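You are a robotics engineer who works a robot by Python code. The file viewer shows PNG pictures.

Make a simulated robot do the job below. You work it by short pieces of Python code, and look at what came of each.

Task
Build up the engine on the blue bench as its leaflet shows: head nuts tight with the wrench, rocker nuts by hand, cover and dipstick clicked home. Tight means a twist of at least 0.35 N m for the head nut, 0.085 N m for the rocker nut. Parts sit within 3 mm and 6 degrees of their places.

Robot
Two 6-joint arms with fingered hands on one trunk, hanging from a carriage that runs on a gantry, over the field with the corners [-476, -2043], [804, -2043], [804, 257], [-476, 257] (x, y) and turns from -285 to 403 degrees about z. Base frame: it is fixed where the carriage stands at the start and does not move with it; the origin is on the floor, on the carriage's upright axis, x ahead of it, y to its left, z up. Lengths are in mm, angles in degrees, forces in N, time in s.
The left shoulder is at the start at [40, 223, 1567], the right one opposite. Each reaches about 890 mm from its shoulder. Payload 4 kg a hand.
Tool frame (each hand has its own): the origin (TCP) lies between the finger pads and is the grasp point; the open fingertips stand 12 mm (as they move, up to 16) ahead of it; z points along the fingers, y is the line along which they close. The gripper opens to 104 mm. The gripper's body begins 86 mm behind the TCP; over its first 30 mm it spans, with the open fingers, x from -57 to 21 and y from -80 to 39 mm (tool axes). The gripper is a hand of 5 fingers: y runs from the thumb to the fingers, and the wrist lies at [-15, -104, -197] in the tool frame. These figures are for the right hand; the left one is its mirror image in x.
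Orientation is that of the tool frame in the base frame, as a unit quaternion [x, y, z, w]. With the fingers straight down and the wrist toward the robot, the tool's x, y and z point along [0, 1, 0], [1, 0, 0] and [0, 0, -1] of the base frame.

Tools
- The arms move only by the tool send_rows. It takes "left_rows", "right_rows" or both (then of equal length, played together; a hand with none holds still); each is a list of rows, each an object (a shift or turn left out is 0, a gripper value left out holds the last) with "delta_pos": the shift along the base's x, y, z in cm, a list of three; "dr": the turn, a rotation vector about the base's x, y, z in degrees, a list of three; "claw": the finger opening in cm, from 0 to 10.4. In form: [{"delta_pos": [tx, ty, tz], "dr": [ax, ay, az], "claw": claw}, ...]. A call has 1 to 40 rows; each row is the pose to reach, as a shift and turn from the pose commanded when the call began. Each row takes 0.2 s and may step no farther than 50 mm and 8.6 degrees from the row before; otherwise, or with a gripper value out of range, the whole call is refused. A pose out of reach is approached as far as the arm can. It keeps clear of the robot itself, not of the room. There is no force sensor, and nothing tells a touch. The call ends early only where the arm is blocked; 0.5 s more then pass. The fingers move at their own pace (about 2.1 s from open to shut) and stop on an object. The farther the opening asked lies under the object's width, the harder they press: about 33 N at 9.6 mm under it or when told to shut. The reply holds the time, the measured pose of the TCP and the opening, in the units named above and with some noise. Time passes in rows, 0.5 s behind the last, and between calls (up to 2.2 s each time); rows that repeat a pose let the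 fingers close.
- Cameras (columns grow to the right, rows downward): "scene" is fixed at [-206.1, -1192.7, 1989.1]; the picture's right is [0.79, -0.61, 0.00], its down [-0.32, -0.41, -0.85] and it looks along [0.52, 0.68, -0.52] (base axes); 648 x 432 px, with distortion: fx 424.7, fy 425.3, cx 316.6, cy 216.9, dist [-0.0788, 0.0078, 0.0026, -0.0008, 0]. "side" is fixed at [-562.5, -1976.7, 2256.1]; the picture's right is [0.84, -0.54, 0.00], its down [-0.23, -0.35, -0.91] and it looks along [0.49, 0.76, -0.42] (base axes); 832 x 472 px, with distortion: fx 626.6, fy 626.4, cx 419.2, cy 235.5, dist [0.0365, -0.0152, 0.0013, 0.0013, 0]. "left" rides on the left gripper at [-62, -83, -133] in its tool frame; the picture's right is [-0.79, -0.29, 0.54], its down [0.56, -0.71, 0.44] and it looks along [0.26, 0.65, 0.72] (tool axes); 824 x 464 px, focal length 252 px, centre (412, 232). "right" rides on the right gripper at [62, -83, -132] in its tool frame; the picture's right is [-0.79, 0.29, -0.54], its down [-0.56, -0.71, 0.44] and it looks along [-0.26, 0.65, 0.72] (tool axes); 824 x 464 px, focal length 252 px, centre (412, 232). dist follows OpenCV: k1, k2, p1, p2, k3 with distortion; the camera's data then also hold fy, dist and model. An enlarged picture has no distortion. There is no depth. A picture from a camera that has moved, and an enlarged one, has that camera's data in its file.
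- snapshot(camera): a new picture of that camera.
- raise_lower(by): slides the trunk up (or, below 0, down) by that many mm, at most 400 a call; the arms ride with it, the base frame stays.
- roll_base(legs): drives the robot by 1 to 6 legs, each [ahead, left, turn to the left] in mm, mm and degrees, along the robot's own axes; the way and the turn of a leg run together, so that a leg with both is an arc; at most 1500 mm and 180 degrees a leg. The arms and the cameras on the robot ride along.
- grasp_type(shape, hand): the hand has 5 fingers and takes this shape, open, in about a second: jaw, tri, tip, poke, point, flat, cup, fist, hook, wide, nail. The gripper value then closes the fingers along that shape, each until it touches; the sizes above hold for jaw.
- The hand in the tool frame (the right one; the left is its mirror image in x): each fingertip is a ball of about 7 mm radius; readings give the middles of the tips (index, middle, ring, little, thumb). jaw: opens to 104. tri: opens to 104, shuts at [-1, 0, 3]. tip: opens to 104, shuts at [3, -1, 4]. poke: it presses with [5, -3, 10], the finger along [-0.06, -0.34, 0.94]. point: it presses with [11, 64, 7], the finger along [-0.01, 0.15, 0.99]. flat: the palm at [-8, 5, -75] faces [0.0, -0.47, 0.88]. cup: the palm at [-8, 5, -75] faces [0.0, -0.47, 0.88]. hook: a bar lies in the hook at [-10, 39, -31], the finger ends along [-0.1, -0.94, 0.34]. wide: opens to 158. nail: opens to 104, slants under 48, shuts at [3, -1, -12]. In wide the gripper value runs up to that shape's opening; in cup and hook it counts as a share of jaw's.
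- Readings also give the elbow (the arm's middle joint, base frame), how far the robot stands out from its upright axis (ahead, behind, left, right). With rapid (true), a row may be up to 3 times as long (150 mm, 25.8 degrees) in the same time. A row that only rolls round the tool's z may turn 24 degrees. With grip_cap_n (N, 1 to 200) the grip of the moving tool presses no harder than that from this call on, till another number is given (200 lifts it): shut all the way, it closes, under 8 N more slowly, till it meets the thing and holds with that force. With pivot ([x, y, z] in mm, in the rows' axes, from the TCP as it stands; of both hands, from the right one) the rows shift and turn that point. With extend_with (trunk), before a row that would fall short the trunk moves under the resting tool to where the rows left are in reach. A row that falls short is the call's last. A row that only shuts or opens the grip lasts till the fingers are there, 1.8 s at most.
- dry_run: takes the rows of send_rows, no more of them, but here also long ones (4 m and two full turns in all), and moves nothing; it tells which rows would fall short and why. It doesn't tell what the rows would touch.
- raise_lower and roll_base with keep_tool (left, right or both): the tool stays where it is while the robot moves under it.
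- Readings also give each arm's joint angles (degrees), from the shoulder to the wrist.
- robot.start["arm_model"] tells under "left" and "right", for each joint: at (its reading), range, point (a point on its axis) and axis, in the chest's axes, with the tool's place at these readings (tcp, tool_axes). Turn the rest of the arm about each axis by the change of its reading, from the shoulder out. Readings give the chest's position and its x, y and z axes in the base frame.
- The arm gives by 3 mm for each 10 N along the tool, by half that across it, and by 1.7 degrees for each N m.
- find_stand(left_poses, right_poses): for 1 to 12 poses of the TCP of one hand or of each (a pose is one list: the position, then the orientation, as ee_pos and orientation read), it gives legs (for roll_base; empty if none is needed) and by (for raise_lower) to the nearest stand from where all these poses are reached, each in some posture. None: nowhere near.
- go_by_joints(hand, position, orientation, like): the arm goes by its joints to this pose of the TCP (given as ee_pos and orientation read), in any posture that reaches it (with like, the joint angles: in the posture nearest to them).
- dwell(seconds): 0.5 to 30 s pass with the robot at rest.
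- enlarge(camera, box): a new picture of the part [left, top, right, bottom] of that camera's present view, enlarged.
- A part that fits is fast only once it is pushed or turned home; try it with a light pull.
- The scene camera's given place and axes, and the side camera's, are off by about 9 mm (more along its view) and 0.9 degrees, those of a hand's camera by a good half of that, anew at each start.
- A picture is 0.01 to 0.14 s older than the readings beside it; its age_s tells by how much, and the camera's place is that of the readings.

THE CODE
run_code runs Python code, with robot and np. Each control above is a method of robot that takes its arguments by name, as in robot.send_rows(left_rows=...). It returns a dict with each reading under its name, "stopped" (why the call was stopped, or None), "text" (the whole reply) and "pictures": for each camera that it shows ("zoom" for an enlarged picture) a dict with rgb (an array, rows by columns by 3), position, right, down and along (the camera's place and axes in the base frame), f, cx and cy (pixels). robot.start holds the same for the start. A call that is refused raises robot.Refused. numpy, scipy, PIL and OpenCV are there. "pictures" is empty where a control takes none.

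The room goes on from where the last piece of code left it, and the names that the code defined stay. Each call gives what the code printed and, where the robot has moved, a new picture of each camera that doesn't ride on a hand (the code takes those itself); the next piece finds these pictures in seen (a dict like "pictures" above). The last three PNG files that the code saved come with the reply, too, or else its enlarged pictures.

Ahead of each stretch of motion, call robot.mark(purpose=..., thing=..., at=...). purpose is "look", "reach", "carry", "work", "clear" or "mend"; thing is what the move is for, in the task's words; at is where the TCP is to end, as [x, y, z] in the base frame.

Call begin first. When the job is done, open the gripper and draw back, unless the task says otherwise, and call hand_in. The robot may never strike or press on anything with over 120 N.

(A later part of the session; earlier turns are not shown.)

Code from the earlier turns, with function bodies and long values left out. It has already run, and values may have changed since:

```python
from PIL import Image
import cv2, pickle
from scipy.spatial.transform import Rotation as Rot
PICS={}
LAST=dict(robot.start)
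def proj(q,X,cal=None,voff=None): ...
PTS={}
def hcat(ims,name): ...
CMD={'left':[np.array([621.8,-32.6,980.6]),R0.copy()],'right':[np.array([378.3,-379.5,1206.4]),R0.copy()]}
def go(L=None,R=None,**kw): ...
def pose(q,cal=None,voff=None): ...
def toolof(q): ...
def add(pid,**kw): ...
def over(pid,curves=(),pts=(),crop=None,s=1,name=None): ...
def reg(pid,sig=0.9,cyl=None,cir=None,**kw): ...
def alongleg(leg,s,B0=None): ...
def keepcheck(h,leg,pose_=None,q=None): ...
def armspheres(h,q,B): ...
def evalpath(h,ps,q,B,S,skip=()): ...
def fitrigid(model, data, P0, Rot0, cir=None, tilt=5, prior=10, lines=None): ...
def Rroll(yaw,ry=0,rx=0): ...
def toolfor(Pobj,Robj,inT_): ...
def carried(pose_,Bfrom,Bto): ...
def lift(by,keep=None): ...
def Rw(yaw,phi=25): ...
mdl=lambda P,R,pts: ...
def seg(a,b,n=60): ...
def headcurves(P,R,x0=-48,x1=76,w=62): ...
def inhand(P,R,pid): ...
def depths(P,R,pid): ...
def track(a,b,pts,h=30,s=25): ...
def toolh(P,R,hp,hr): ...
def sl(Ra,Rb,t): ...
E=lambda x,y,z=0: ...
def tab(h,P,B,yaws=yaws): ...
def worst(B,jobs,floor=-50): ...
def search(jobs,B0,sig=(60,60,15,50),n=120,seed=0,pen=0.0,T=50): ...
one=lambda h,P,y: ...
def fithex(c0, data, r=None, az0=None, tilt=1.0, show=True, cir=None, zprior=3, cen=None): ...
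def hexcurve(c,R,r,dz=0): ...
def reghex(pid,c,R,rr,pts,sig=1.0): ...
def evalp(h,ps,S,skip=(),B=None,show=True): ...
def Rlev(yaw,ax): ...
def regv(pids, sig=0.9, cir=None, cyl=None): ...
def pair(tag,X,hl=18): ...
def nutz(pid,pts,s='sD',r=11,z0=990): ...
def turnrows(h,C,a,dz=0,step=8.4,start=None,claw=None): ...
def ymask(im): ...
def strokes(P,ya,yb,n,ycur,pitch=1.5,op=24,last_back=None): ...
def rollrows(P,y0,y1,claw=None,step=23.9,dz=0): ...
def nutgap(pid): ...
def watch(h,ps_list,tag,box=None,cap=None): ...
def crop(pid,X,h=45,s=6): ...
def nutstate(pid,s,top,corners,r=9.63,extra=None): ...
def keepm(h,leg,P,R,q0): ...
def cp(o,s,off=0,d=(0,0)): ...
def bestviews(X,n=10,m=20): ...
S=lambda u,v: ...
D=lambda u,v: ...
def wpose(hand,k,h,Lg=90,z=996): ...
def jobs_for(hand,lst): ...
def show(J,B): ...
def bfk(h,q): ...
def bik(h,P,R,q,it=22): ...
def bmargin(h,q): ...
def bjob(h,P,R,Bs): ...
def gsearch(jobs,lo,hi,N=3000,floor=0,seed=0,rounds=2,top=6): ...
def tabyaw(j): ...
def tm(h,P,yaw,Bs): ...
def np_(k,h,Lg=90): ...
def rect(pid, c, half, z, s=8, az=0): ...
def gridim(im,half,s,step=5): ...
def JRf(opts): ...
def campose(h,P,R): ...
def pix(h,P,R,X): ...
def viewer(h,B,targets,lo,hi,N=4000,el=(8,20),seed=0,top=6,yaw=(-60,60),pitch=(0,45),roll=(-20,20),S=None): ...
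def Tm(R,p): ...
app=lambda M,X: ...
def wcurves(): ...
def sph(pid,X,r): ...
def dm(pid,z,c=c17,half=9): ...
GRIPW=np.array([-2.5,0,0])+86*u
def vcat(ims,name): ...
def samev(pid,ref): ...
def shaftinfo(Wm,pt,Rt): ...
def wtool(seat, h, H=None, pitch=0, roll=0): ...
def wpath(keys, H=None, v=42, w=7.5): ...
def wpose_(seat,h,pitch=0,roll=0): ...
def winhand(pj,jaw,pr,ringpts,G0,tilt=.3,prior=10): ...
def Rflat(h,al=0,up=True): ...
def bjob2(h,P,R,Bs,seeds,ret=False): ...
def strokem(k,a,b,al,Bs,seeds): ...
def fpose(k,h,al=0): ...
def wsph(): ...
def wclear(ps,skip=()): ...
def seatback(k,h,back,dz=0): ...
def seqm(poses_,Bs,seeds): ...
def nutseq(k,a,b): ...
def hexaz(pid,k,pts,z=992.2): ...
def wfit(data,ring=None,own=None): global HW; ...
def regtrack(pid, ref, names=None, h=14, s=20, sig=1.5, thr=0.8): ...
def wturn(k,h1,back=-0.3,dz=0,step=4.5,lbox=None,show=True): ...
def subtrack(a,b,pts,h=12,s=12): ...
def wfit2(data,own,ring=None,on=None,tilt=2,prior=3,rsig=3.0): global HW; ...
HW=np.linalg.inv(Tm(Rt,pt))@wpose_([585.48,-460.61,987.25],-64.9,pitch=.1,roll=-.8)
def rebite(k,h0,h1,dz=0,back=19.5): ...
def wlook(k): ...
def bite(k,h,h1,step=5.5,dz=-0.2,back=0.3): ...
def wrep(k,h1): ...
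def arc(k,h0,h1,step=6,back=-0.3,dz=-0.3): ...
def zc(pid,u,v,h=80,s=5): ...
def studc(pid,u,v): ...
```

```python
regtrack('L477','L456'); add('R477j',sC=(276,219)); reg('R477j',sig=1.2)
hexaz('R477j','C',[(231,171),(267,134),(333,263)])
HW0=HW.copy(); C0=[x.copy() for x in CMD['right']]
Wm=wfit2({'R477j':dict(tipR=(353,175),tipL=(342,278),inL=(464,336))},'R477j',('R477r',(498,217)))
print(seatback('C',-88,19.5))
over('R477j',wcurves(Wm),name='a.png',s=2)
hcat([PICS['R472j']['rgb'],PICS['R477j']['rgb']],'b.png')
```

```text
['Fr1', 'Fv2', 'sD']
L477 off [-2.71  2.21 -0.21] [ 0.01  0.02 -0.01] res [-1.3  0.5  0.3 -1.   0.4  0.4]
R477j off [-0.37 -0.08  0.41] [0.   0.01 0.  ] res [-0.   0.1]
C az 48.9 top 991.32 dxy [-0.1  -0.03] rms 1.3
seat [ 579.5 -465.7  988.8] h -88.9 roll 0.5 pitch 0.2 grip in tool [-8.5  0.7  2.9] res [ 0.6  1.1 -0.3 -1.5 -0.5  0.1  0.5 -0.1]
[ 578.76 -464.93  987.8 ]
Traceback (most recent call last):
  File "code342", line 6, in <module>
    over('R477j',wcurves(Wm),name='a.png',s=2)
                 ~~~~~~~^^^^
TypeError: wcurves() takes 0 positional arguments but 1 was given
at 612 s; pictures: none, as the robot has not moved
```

```python
go(None,bite('C',-87,-112,dz=-0.6)); wrep('C',-112)
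```

```text
right t 614.1 pos [ 550.  -521.5  989.1] yaw -8.6 err [ 4.1  -0.2  -0.15] [-0.52 -0.05  0.27] gap 0.6 q [-14, 30, 0, 77, 74, -81, 58]
t 614.1 h -112 err radial/lag/up [-1.4  3.9 -0.2] rot [-0.52 -0.05  0.27] tips [[6.4, 5.0, 3.4], [-10.3, 5.1, 3.8], [-0.8, -4.0, 1.3]]
pics 478 finger shift [(-3, 13, 0.97), (-2, 11, 0.81), (9, -11, 0.93), (-3, 8, 0.81)]
at 614 s; pictures: scene, side, a.png
```

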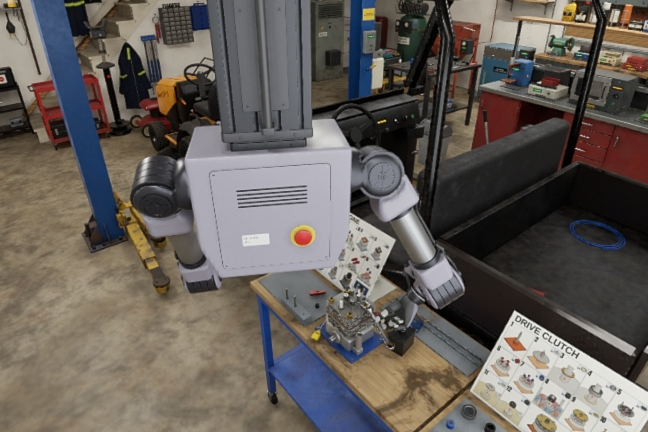

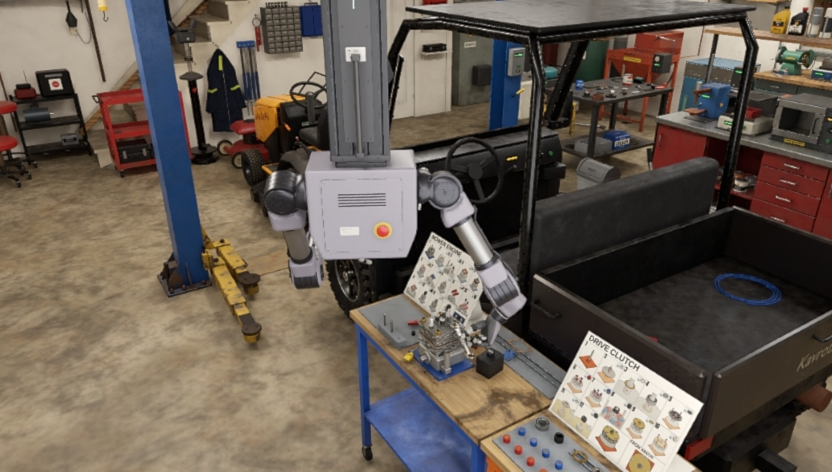

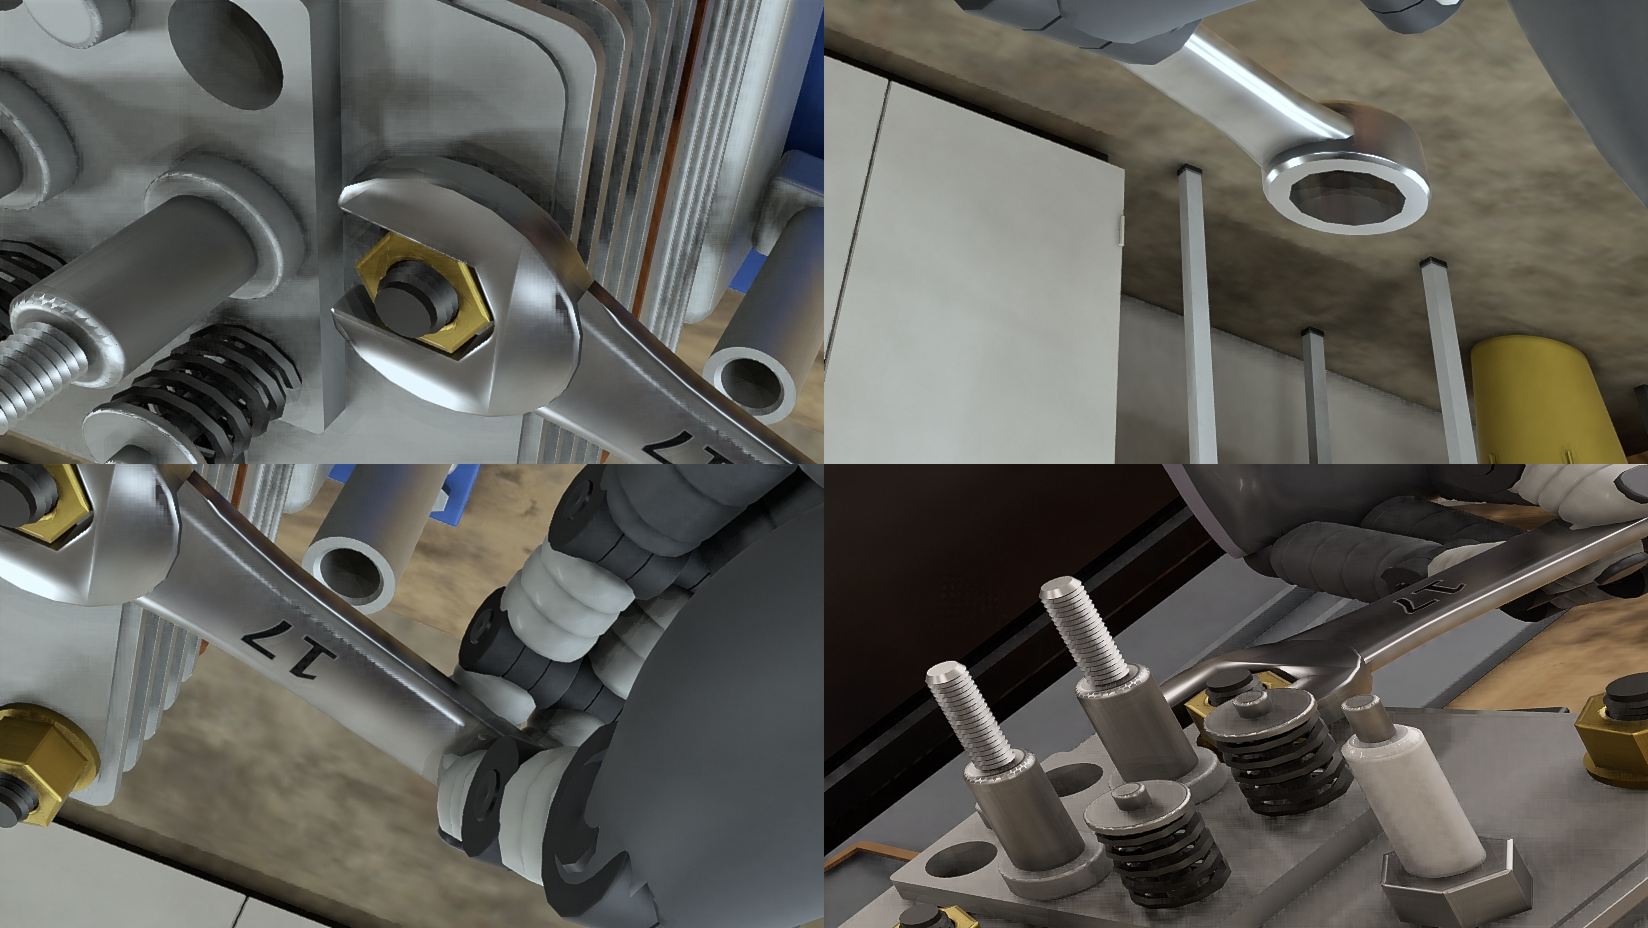

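```python
regtrack('L478','L456'); add('R478j',sC=(404,309)); reg('R478j',sig=1.2)
crop_=Image.fromarray(PICS['R478j']['rgb']).crop((310,140,610,430)).resize((1200,1160),Image.BICUBIC); crop_.save('a.png')
for a in (476,477,478): print(a, track(PICS['L475']['rgb'],PICS['L%d'%a]['rgb'],[(112,205),(225,120),(520,240),(795,220),(125,395)],h=14,s=30))
```

```text
['Fr2', 'Fr1', 'Fv2', 'Fv1', 'sD']
L478 off [-2.21  2.74  1.37] [-0.01  0.    0.01] res [-2.8 -0.3 -1.5  1.1 -0.  -0.8  1.7 -1.   0.7  1.2]
R478j off [ 0.55  0.86 -0.1 ] [ 0.01 -0.   -0.01] res [-0.1 -0.1]
476 [(-5, 0, 0.98), (-3, -1, 0.99), (-1, 0, 0.96), (0, 0, 0.99), (-3, 1, 0.97)]
477 [(-7, 0, 0.75), (-4, -2, 0.76), (-28, -8, 0.67), (2, -1, 0.99), (-5, 1, 0.97)]
478 [(6, 2, 0.96), (7, 1, 0.97), (12, 2, 0.81), (14, 2, 0.99), (5, 4, 0.98)]
at 614 s; pictures: a.png
```

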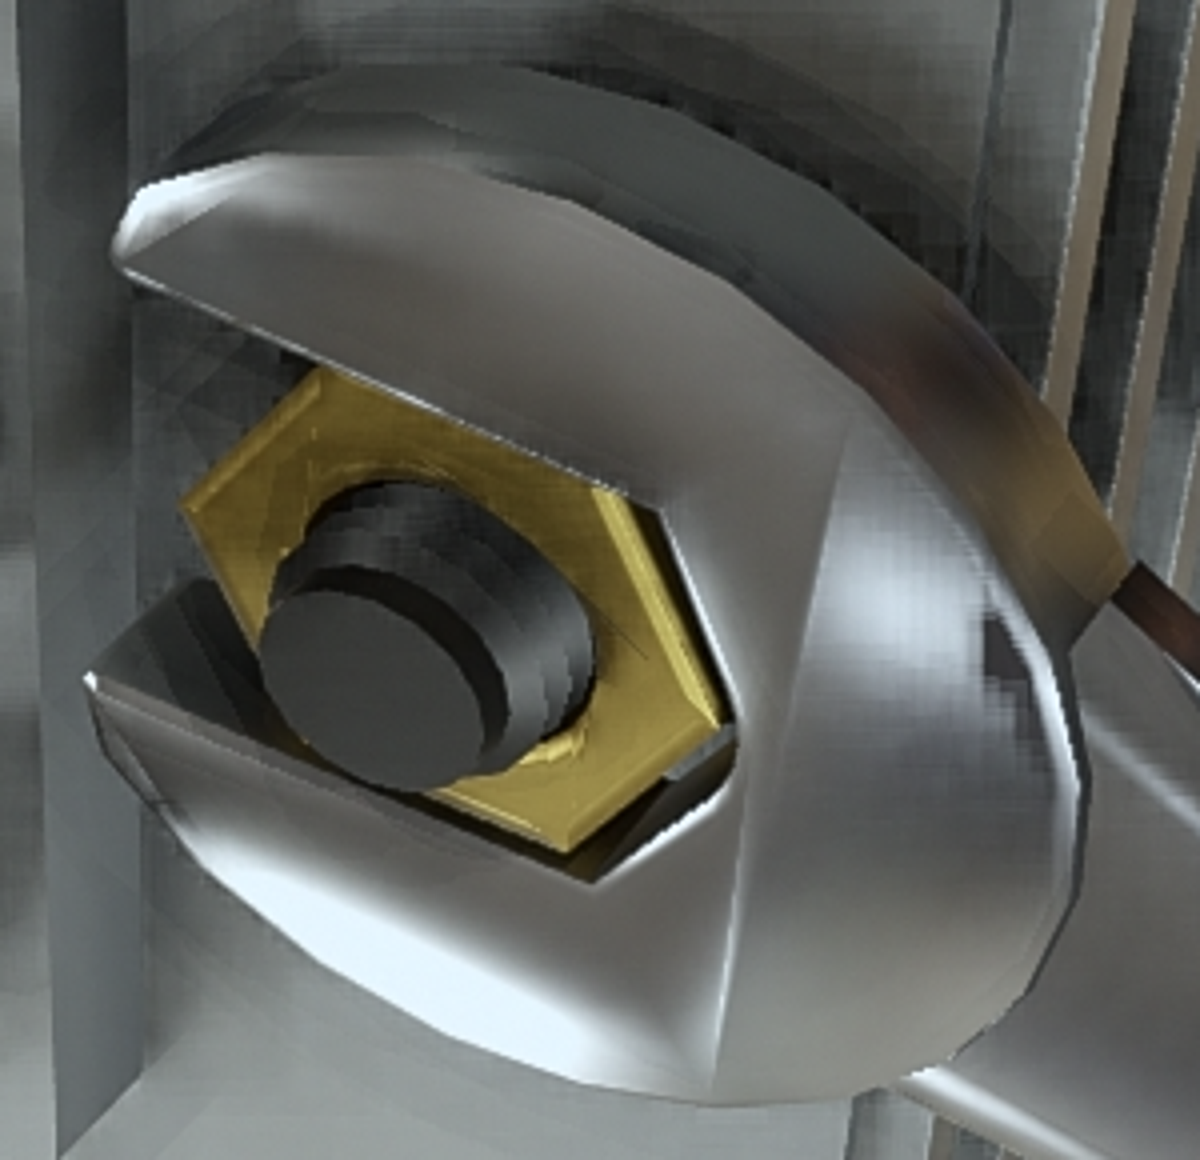

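```python
def c4(u,v,o=(310,140),s=4): return (o[0]+u/s-.5,o[1]+v/s-.5)
hexaz('R478j','C',[c4(183,503),c4(724,725),c4(566,852)])
HWk=HW.copy(); CK=[x.copy() for x in CMD['right']]
Wm=wfit2({'R478j':dict(tipR=c4(120,265),tipL=c4(90,680),inL=c4(590,884))},'R478j',('R478r',(523,198)),on='C')
HWl=HW.copy(); HW=HWk; CMD['right']=CK
print(np.degrees(Rot.from_matrix((np.linalg.inv(HWk)@HWl)[:3,:3]).as_rotvec()), (app(HWl,GRIPW)-app(HWk,GRIPW)))
for k in LAST:
    if k.startswith('right'): print(k,LAST[k])
```

```text
C az 28.1 top 992.17 dxy [-0.09 -0.24] rms 0.9
seat [ 573.1 -447.4  989. ] h -109.1 roll 1.9 pitch 0.9 grip in tool [-9.2  1.2  2.9] res [ 0.4  0.9  0.1 -1.2 -1.   0.1  0.2  0.   0.2]
[ 1.77 -1.69  2.66] [-0.72  0.49  0.  ]
right_ee_pos [550.0, -521.5, 989.1]
right_orientation [0.619, 0.456, -0.361, -0.527]
right_finger_gap 0.6
right_shape tri
right_fingertips [[6.4, 5.0, 3.4], [-10.3, 5.1, 3.8], [-27.0, -3.7, -66.4], [-43.5, -6.8, -69.5], [-0.8, -4.0, 1.3]]
right_joint angles [-14.1, 30.0, 0.0, 76.6, 73.5, -81.2, 58.4]
right_elbow [507.3, -761.6, 1320.0]
right joints allow a turn about the tool's z of [60.0, -70.0]
at 614 s; pictures: none, as the robot has not moved
```

```python
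go(None,arc('C',-112,-121,step=4.5,dz=-0.6)); wrep('C',-121)
```

```text
right t 615.0 pos [ 539.  -519.5  989.8] yaw -17.2 err [ 4.45 -3.56  0.55] [-0.48 -0.29 -0.07] gap 0.3 q [-20, 31, 0, 82, 77, -73, 66]
t 615.0 h -121 err radial/lag/up [0.8 5.6 0.5] rot [-0.48 -0.29 -0.07] tips [[6.4, 5.0, 3.4], [-10.3, 5.1, 3.8], [-1.0, -4.6, 2.0]]
pics 479 finger shift [(-3, 12, 0.97), (-3, 13, 0.85), (7, -16, 0.95), (-7, 9, 0.85)]
at 615 s; pictures: scene, side, a.png
```

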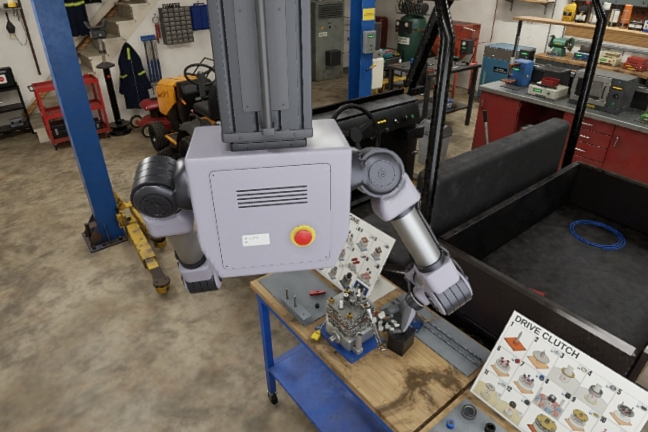

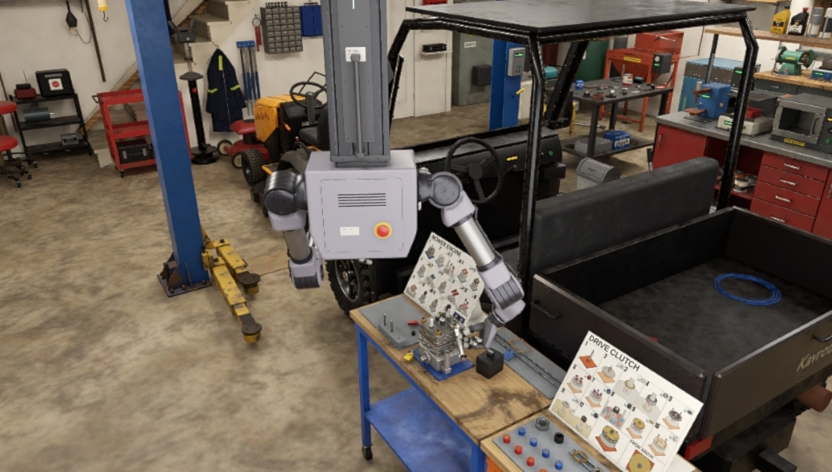

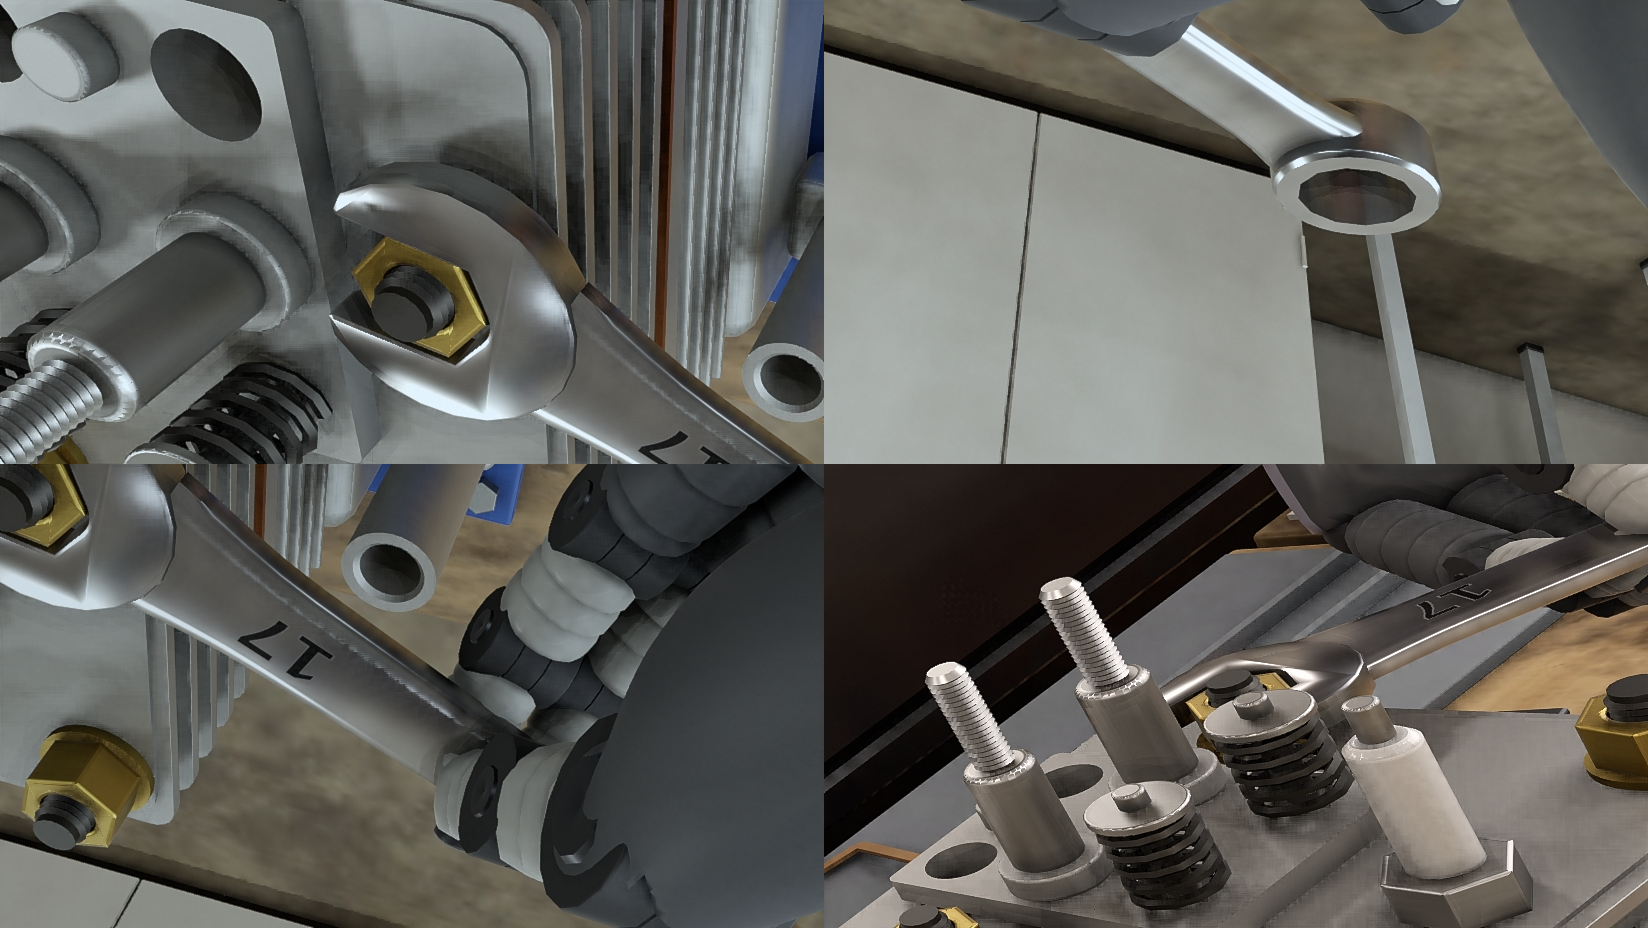

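```python
add('R479j',sC=(400,313)); reg('R479j',sig=1.2)
Image.fromarray(PICS['R479j']['rgb']).crop((310,140,610,430)).resize((1200,1160),Image.BICUBIC).save('a.png')
```

```text
R479j off [-0.52  0.46  0.94] [ 0.01  0.01 -0.  ] res [-0.1  0.1]
at 615 s; pictures: a.png
```

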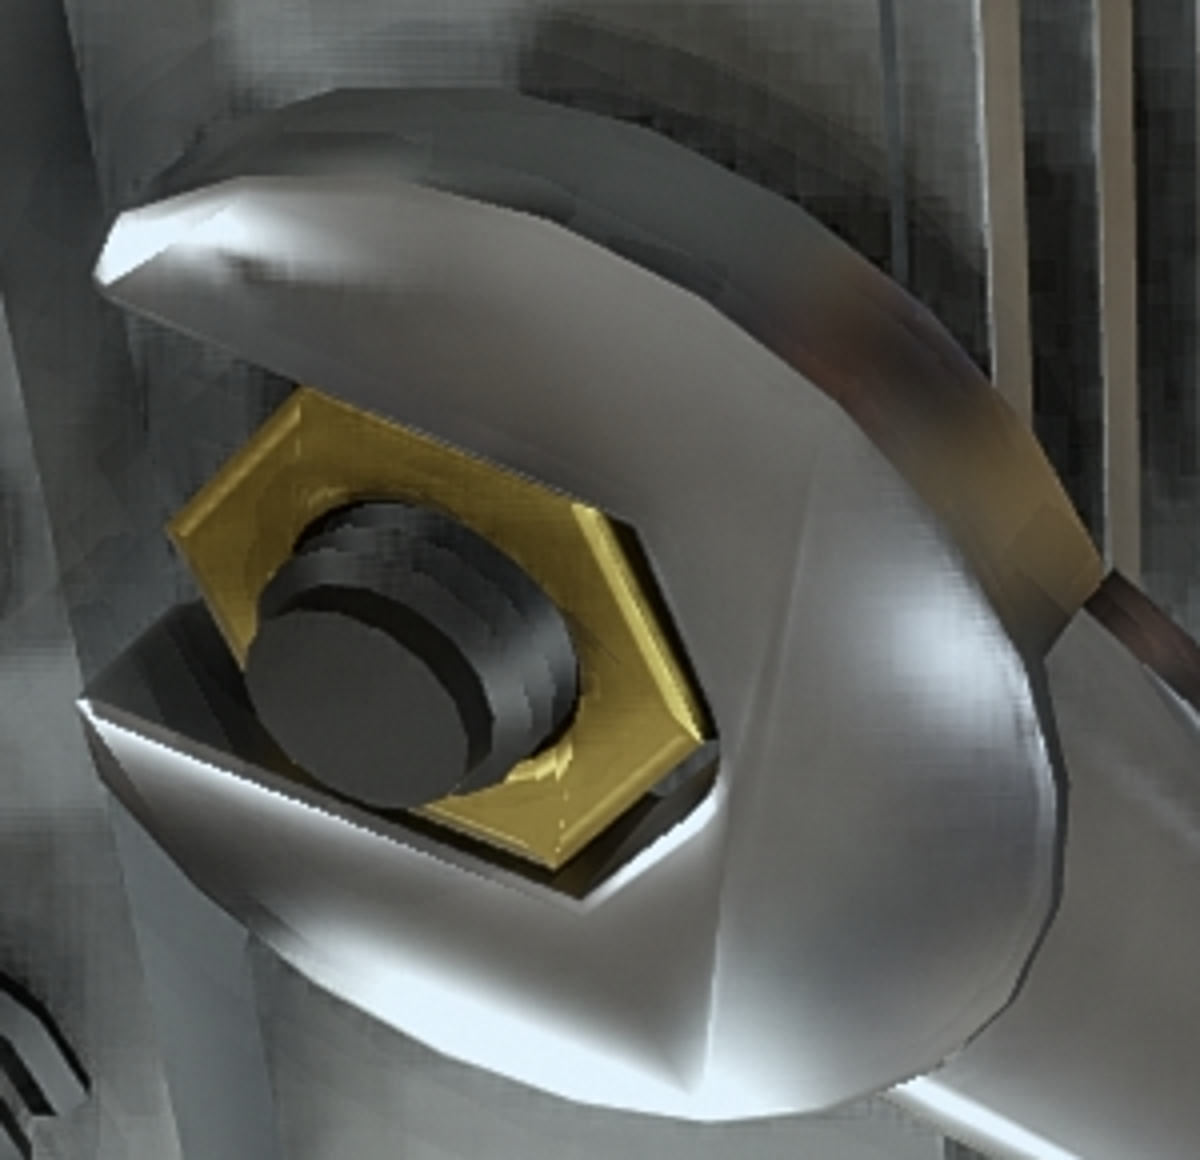

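```python
hexaz('R479j','C',[c4(166,527),c4(706,742),c4(553,870)])
go(None,arc('C',-121,-133,step=4,dz=-1.0)); wrep('C',-133)
```

```text
C az 19.9 top 992.34 dxy [-0.14 -0.25] rms 0.8
right t 615.9 pos [ 526.7 -510.2  988.2] yaw -28.8 err [ 5.79 -3.79 -0.65] [-0.44 -0.03  0.31] gap 0.2 q [-26, 30, 0, 88, 79, -62, 74]
t 615.9 h -133 err radial/lag/up [-1.2  6.8 -0.7] rot [-0.44 -0.03  0.31] tips [[6.4, 5.0, 3.4], [-10.3, 5.1, 3.8], [-1.0, -4.6, 2.0]]
pics 480 finger shift [(-3, 13, 0.98), (-2, 12, 0.79), (8, -15, 0.97), (-7, 14, 0.85)]
at 616 s; pictures: scene, side, a.png
```

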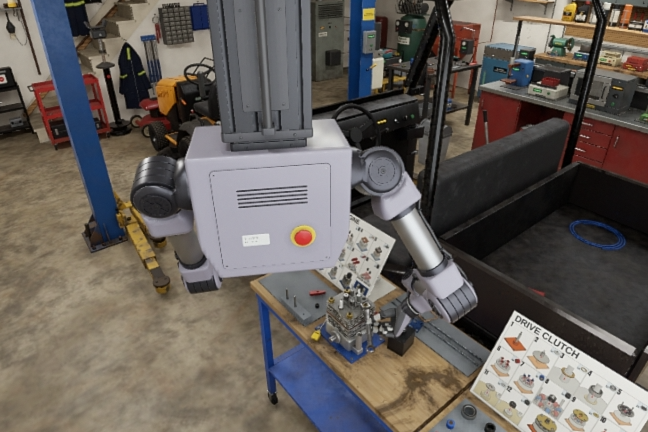

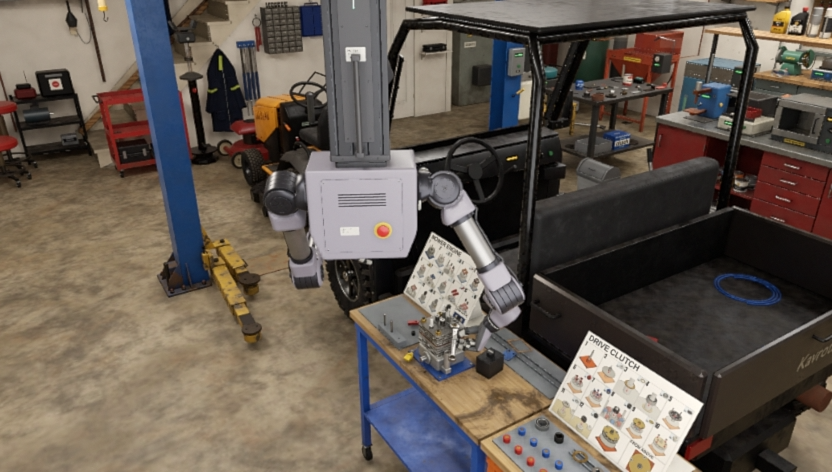

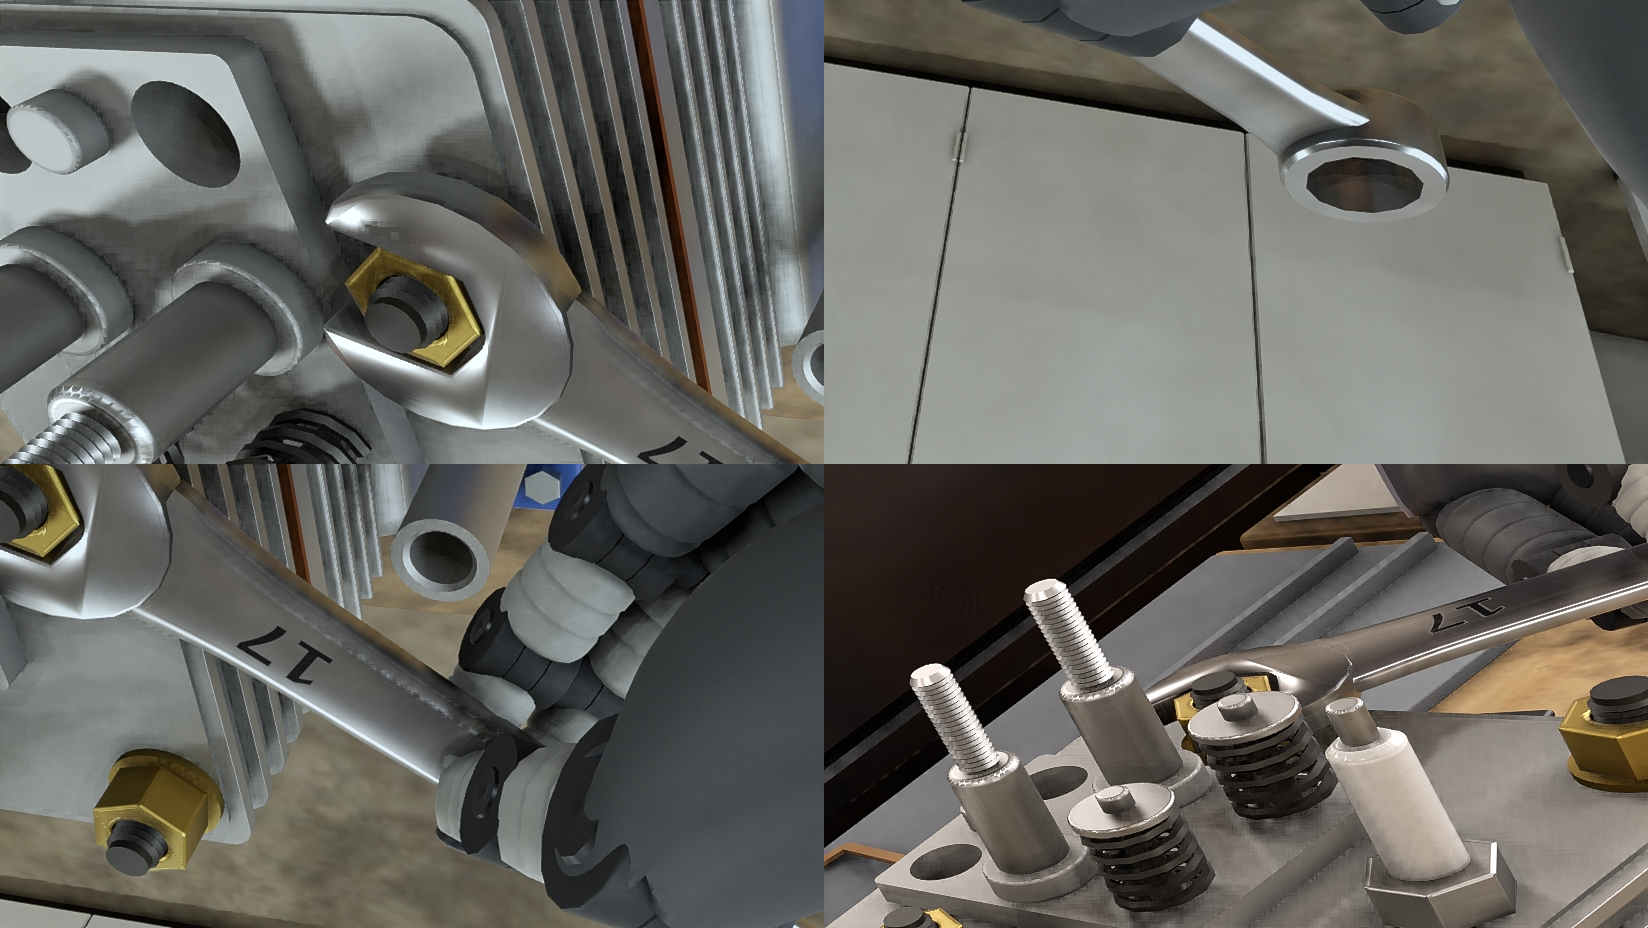

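```python
def warpinf(src,dst,depth=2500):
    q=PICS[dst]; H,Wd=q['rgb'].shape[:2]; c=np.array([[0,0],[Wd,0],[Wd,H],[0,H]],float)
    p,R=pose(q); X=np.array([p+depth*(R@np.array([(u-q['cx'])/q['f'],(v-q['cy'])/q['f'],1])) for u,v in c])
    s=proj(src,X); M=cv2.getPerspectiveTransform(np.float32(s),np.float32(c)); return cv2.warpPerspective(PICS[src]['rgb'],M,(Wd,H))
w=warpinf('R475r','R480r')
vcat([np.hstack([w,PICS['R480r']['rgb']]),np.hstack([(w//2+PICS['R480r']['rgb']//2),PICS['R475r']['rgb']])],'a.png'); print(PICS['R480r']['f'])
for a in ('R475j','R480j'): print(a,toolof(a)[0], PICS[a].keys())
```

```text
1063.1
R475j [ 520.29 -506.47  988.53] dict_keys(['position', 'right', 'down', 'along', 'f', 'cx', 'cy', 'age_s', 'rgb', 'cam', 'tp', 'tq', 'R0', 'vk'])
R480j [ 526.18 -511.5   987.57] dict_keys(['position', 'right', 'down', 'along', 'f', 'cx', 'cy', 'age_s', 'rgb', 'cam', 'tp', 'tq', 'R0', 'vk'])
at 616 s; pictures: a.png
```

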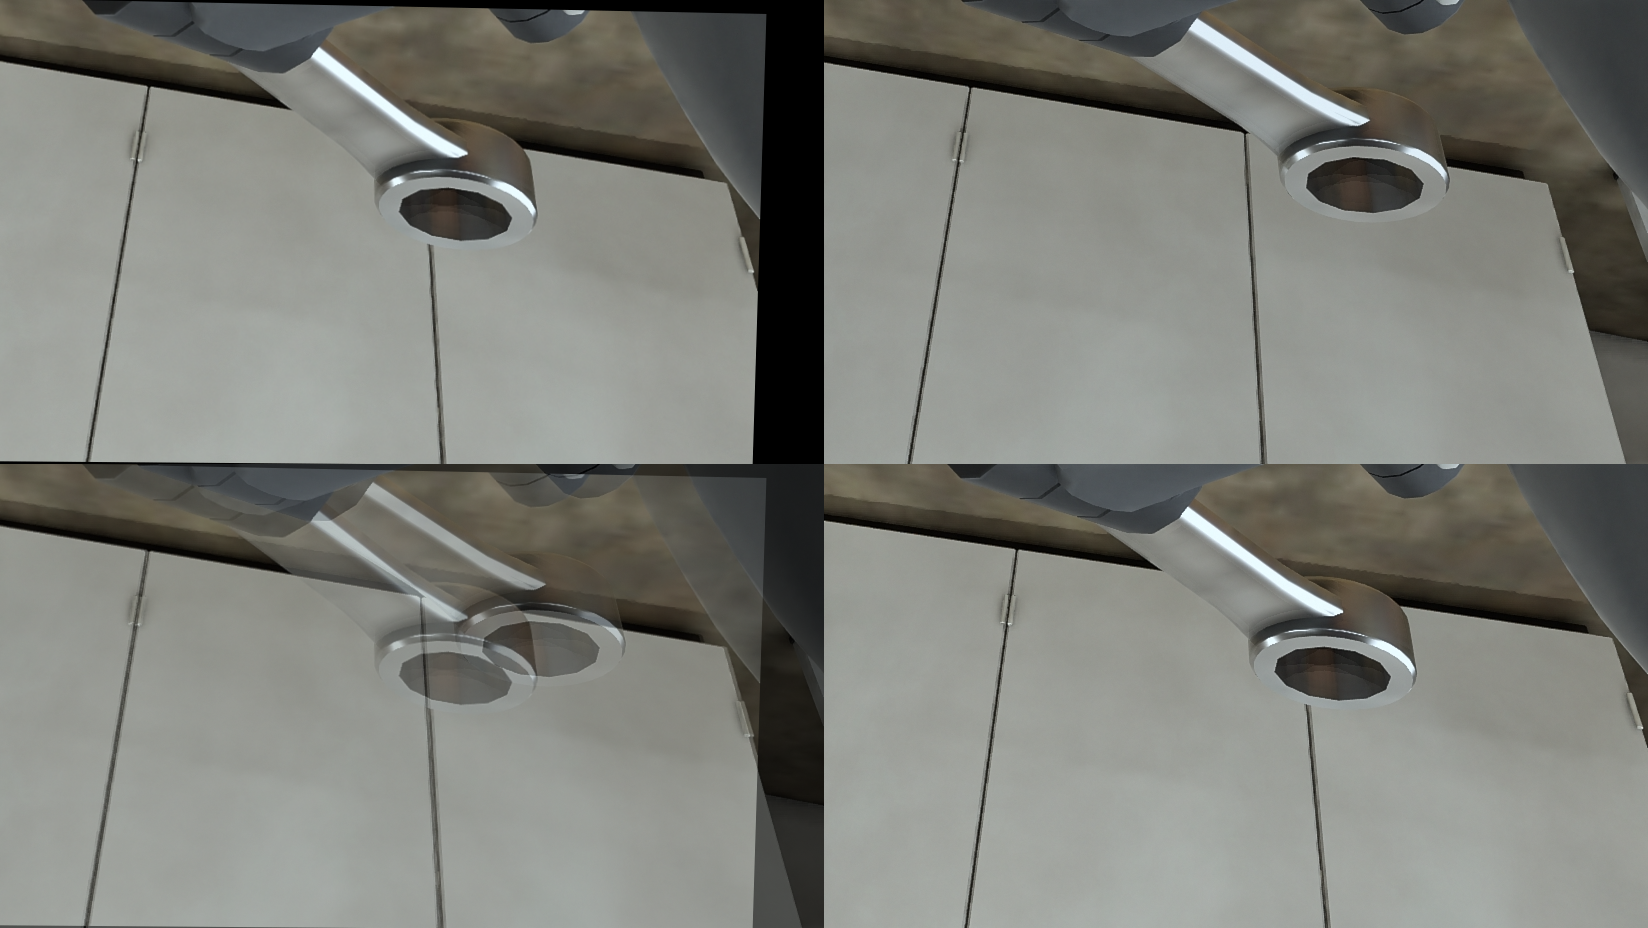

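```python
go(None,arc('C',-133,-140,step=3.5,dz=-1.0)); wrep('C',-140)
```

```text
right t 616.6 pos [ 520.4 -506.3  988.1] yaw -37.0 err [ 6.42 -6.7  -0.75] [-0.74  0.02  0.36] gap 0.3 q [-30, 28, 0, 91, 78, -56, 80]
t 616.6 h -140 err radial/lag/up [-0.6  9.3 -0.8] rot [-0.74  0.02  0.36] tips [[6.4, 5.0, 3.4], [-10.3, 5.1, 3.8], [-1.0, -4.6, 2.0]]
pics 481 finger shift [(-3, 13, 0.98), (-2, 12, 0.89), (8, -15, 0.97), (-11, 17, 0.85)]
at 617 s; pictures: scene, side, a.png
```

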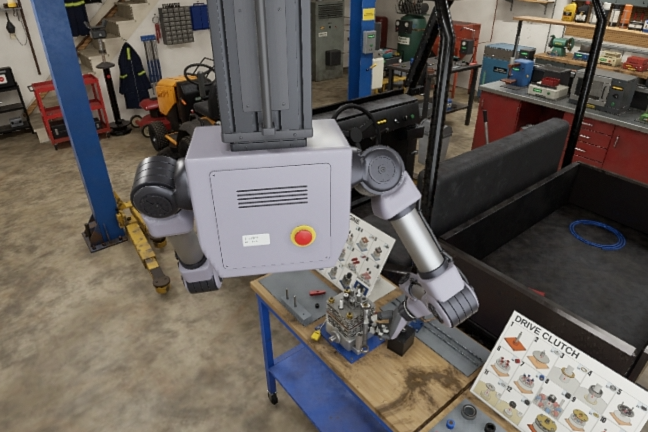

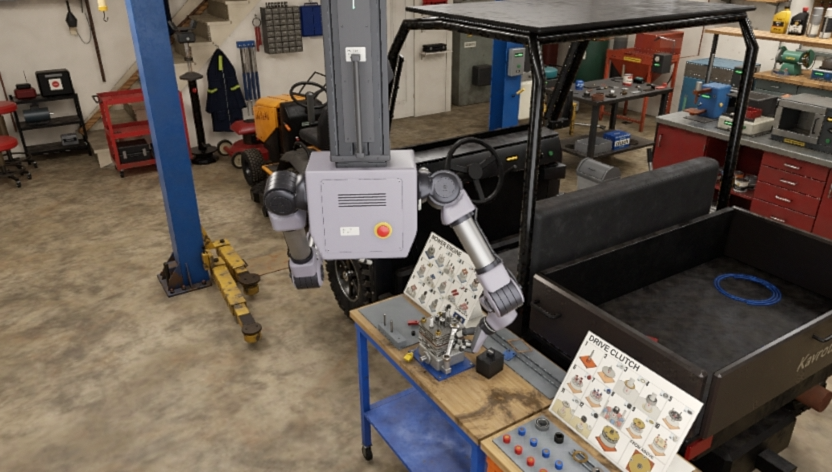

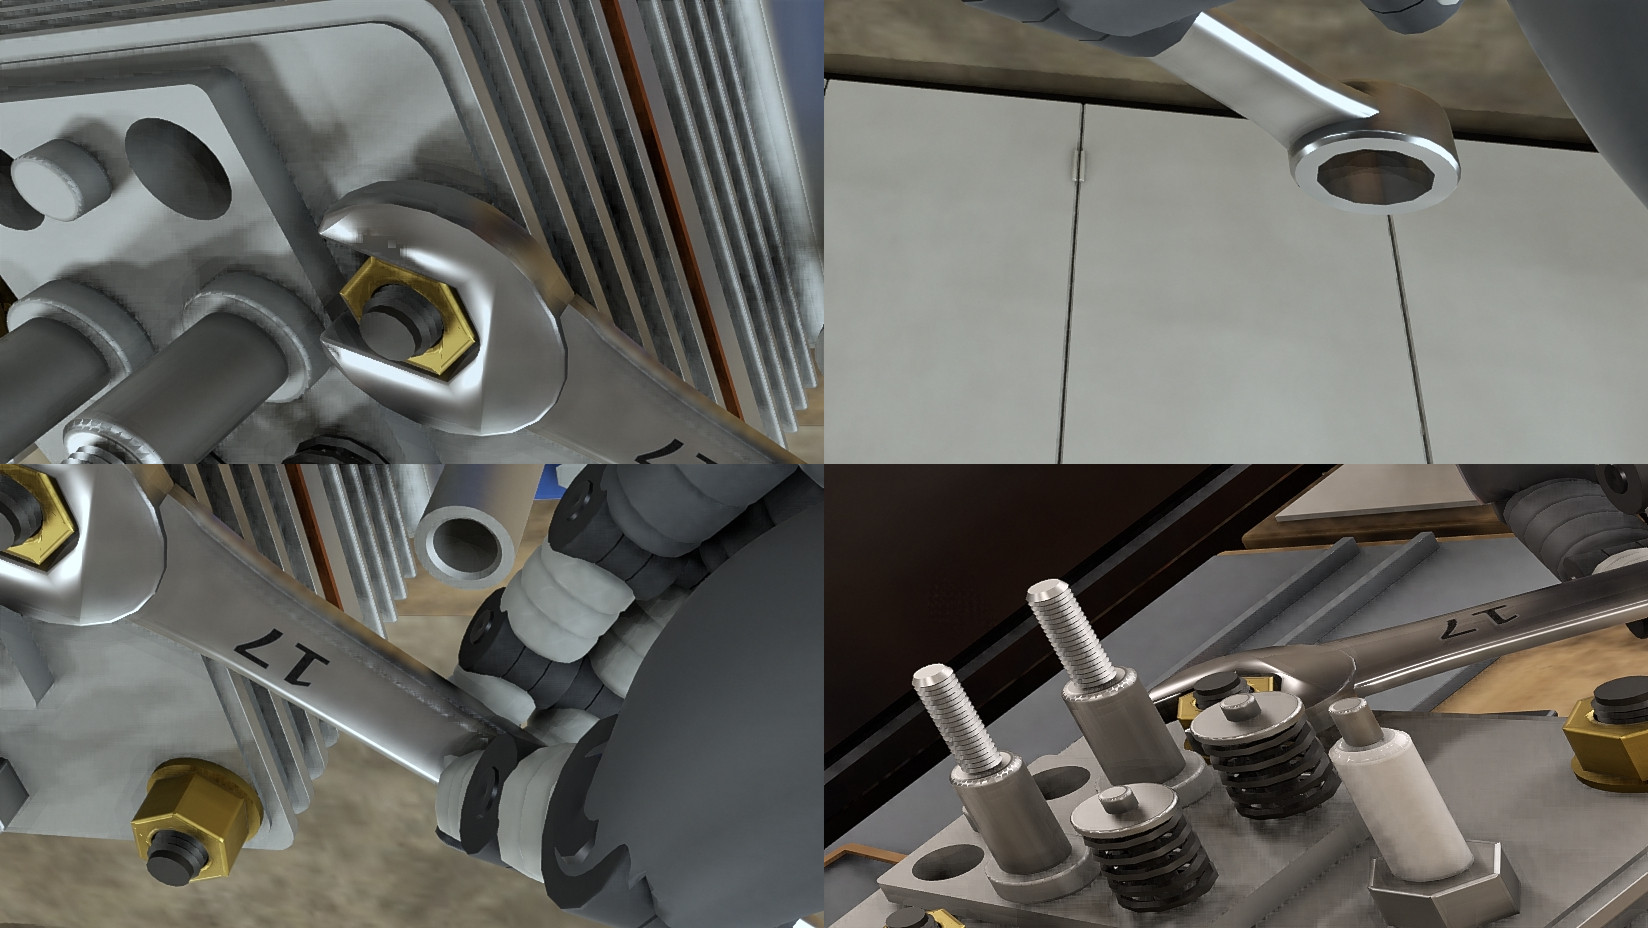

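```python
def shiftrep(a,b,P):
    # displacement of tracked points between two pictures of the resting left camera, after the zoom boxes are allowed for
    out={}
    for k,X in P.items():
        ua=proj(a,X); ub=proj(b,X); A=cv2.cvtColor(PICS[a]['rgb'],cv2.COLOR_RGB2GRAY).astype(np.float32); Bm=cv2.cvtColor(PICS[b]['rgb'],cv2.COLOR_RGB2GRAY).astype(np.float32)
        T=cv2.getRectSubPix(A,(33,33),tuple(map(float,ua-.5))); I=cv2.getRectSubPix(Bm,(73,73),tuple(map(float,ub-.5)))
        m=cv2.matchTemplate(I,T,cv2.TM_CCOEFF_NORMED); _,mx,_,(x,y)=cv2.minMaxLoc(m); dx=dy=0
        if 0<x<40 and 0<y<40: dx=.5*(m[y,x-1]-m[y,x+1])/(m[y,x-1]-2*mx+m[y,x+1]); dy=.5*(m[y-1,x]-m[y+1,x])/(m[y-1,x]-2*mx+m[y+1,x])
        out[k]=(round(float(x+dx-20),1),round(float(y+dy-20),1),round(mx,2))
    return out
P={k:PTS[k] for k in ['sC','sD','Fr1','Fr2','Fv1','Fv2','Fplug']}
for b in (473,474,475,476,478,479,480,481):
    regtrack('L%d'%b,'L456',names=['Fr1','Fr2','Fv1','Fv2','sD']) if False else None
for a,b in ((474,476),(476,478),(476,479),(476,480),(476,481),(478,481)):
    qa=PICS['L%d'%a]; qb=PICS['L%d'%b]; print(a,b,shiftrep('L%d'%a,'L%d'%b,P))
print(proj('L481',PTS['Fr2']+np.array([0,0,-1]))-proj('L481',PTS['Fr2']))
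add('R481j',sC=(387,335)); reg('R481j',sig=1.2)
Image.fromarray(PICS['R481j']['rgb']).crop((300,160,600,450)).resize((1200,1160),Image.BICUBIC).save('a.png')
```

```text
474 476 {'sC': (-2.8, 2.0, 0.78), 'sD': (-0.3, -0.2, 0.96), 'Fr1': (0.2, -0.1, 0.98), 'Fr2': (0.0, -0.1, 0.98), 'Fv1': (0.4, -0.2, 0.98), 'Fv2': (0.3, -0.2, 0.95), 'Fplug': (0.3, 0.0, 0.84)}
476 478 {'sC': (6.9, 6.0, 0.74), 'sD': (6.1, 9.3, 0.79), 'Fr1': (4.4, 6.5, 0.95), 'Fr2': (4.7, 5.6, 0.94), 'Fv1': (6.4, 8.2, 0.93), 'Fv2': (7.7, 7.2, 0.76), 'Fplug': (9.4, 8.0, 0.76)}
476 479 {'sC': (8.3, 4.0, 0.77), 'sD': (0.8, 6.8, 0.72), 'Fr1': (7.8, 3.9, 0.98), 'Fr2': (8.1, 3.7, 0.98), 'Fv1': (9.1, 4.5, 0.98), 'Fv2': (9.7, 4.1, 0.95), 'Fplug': (10.3, 4.7, 0.84)}
476 480 {'sC': (-4.5, 3.7, 0.86), 'sD': (-5.1, 5.0, 0.95), 'Fr1': (-3.3, 4.1, 0.97), 'Fr2': (-3.5, 4.2, 0.98), 'Fv1': (-3.9, 4.6, 0.99), 'Fv2': (-4.1, 4.4, 0.97), 'Fplug': (-4.6, 5.1, 0.86)}
476 481 {'sC': (-4.5, 3.7, 0.9), 'sD': (-5.2, 5.0, 0.95), 'Fr1': (-3.7, 4.0, 0.98), 'Fr2': (-3.7, 4.0, 0.99), 'Fv1': (-4.0, 4.4, 0.98), 'Fv2': (-4.0, 4.2, 0.97), 'Fplug': (-4.6, 4.8, 0.87)}
478 481 {'sC': (-9.8, -0.9, 0.74), 'sD': (-16.9, -3.0, 0.99), 'Fr1': (-8.0, -2.3, 0.99), 'Fr2': (-8.5, -1.9, 0.96), 'Fv1': (-10.1, -4.0, 0.94), 'Fv2': (-11.7, -3.0, 0.81), 'Fplug': (-14.0, -3.2, 0.72)}
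[2.06 3.66]
R481j off [-0.19  0.12  0.25] [0. 0. 0.] res [-0.  0.]
at 617 s; pictures: a.png
```

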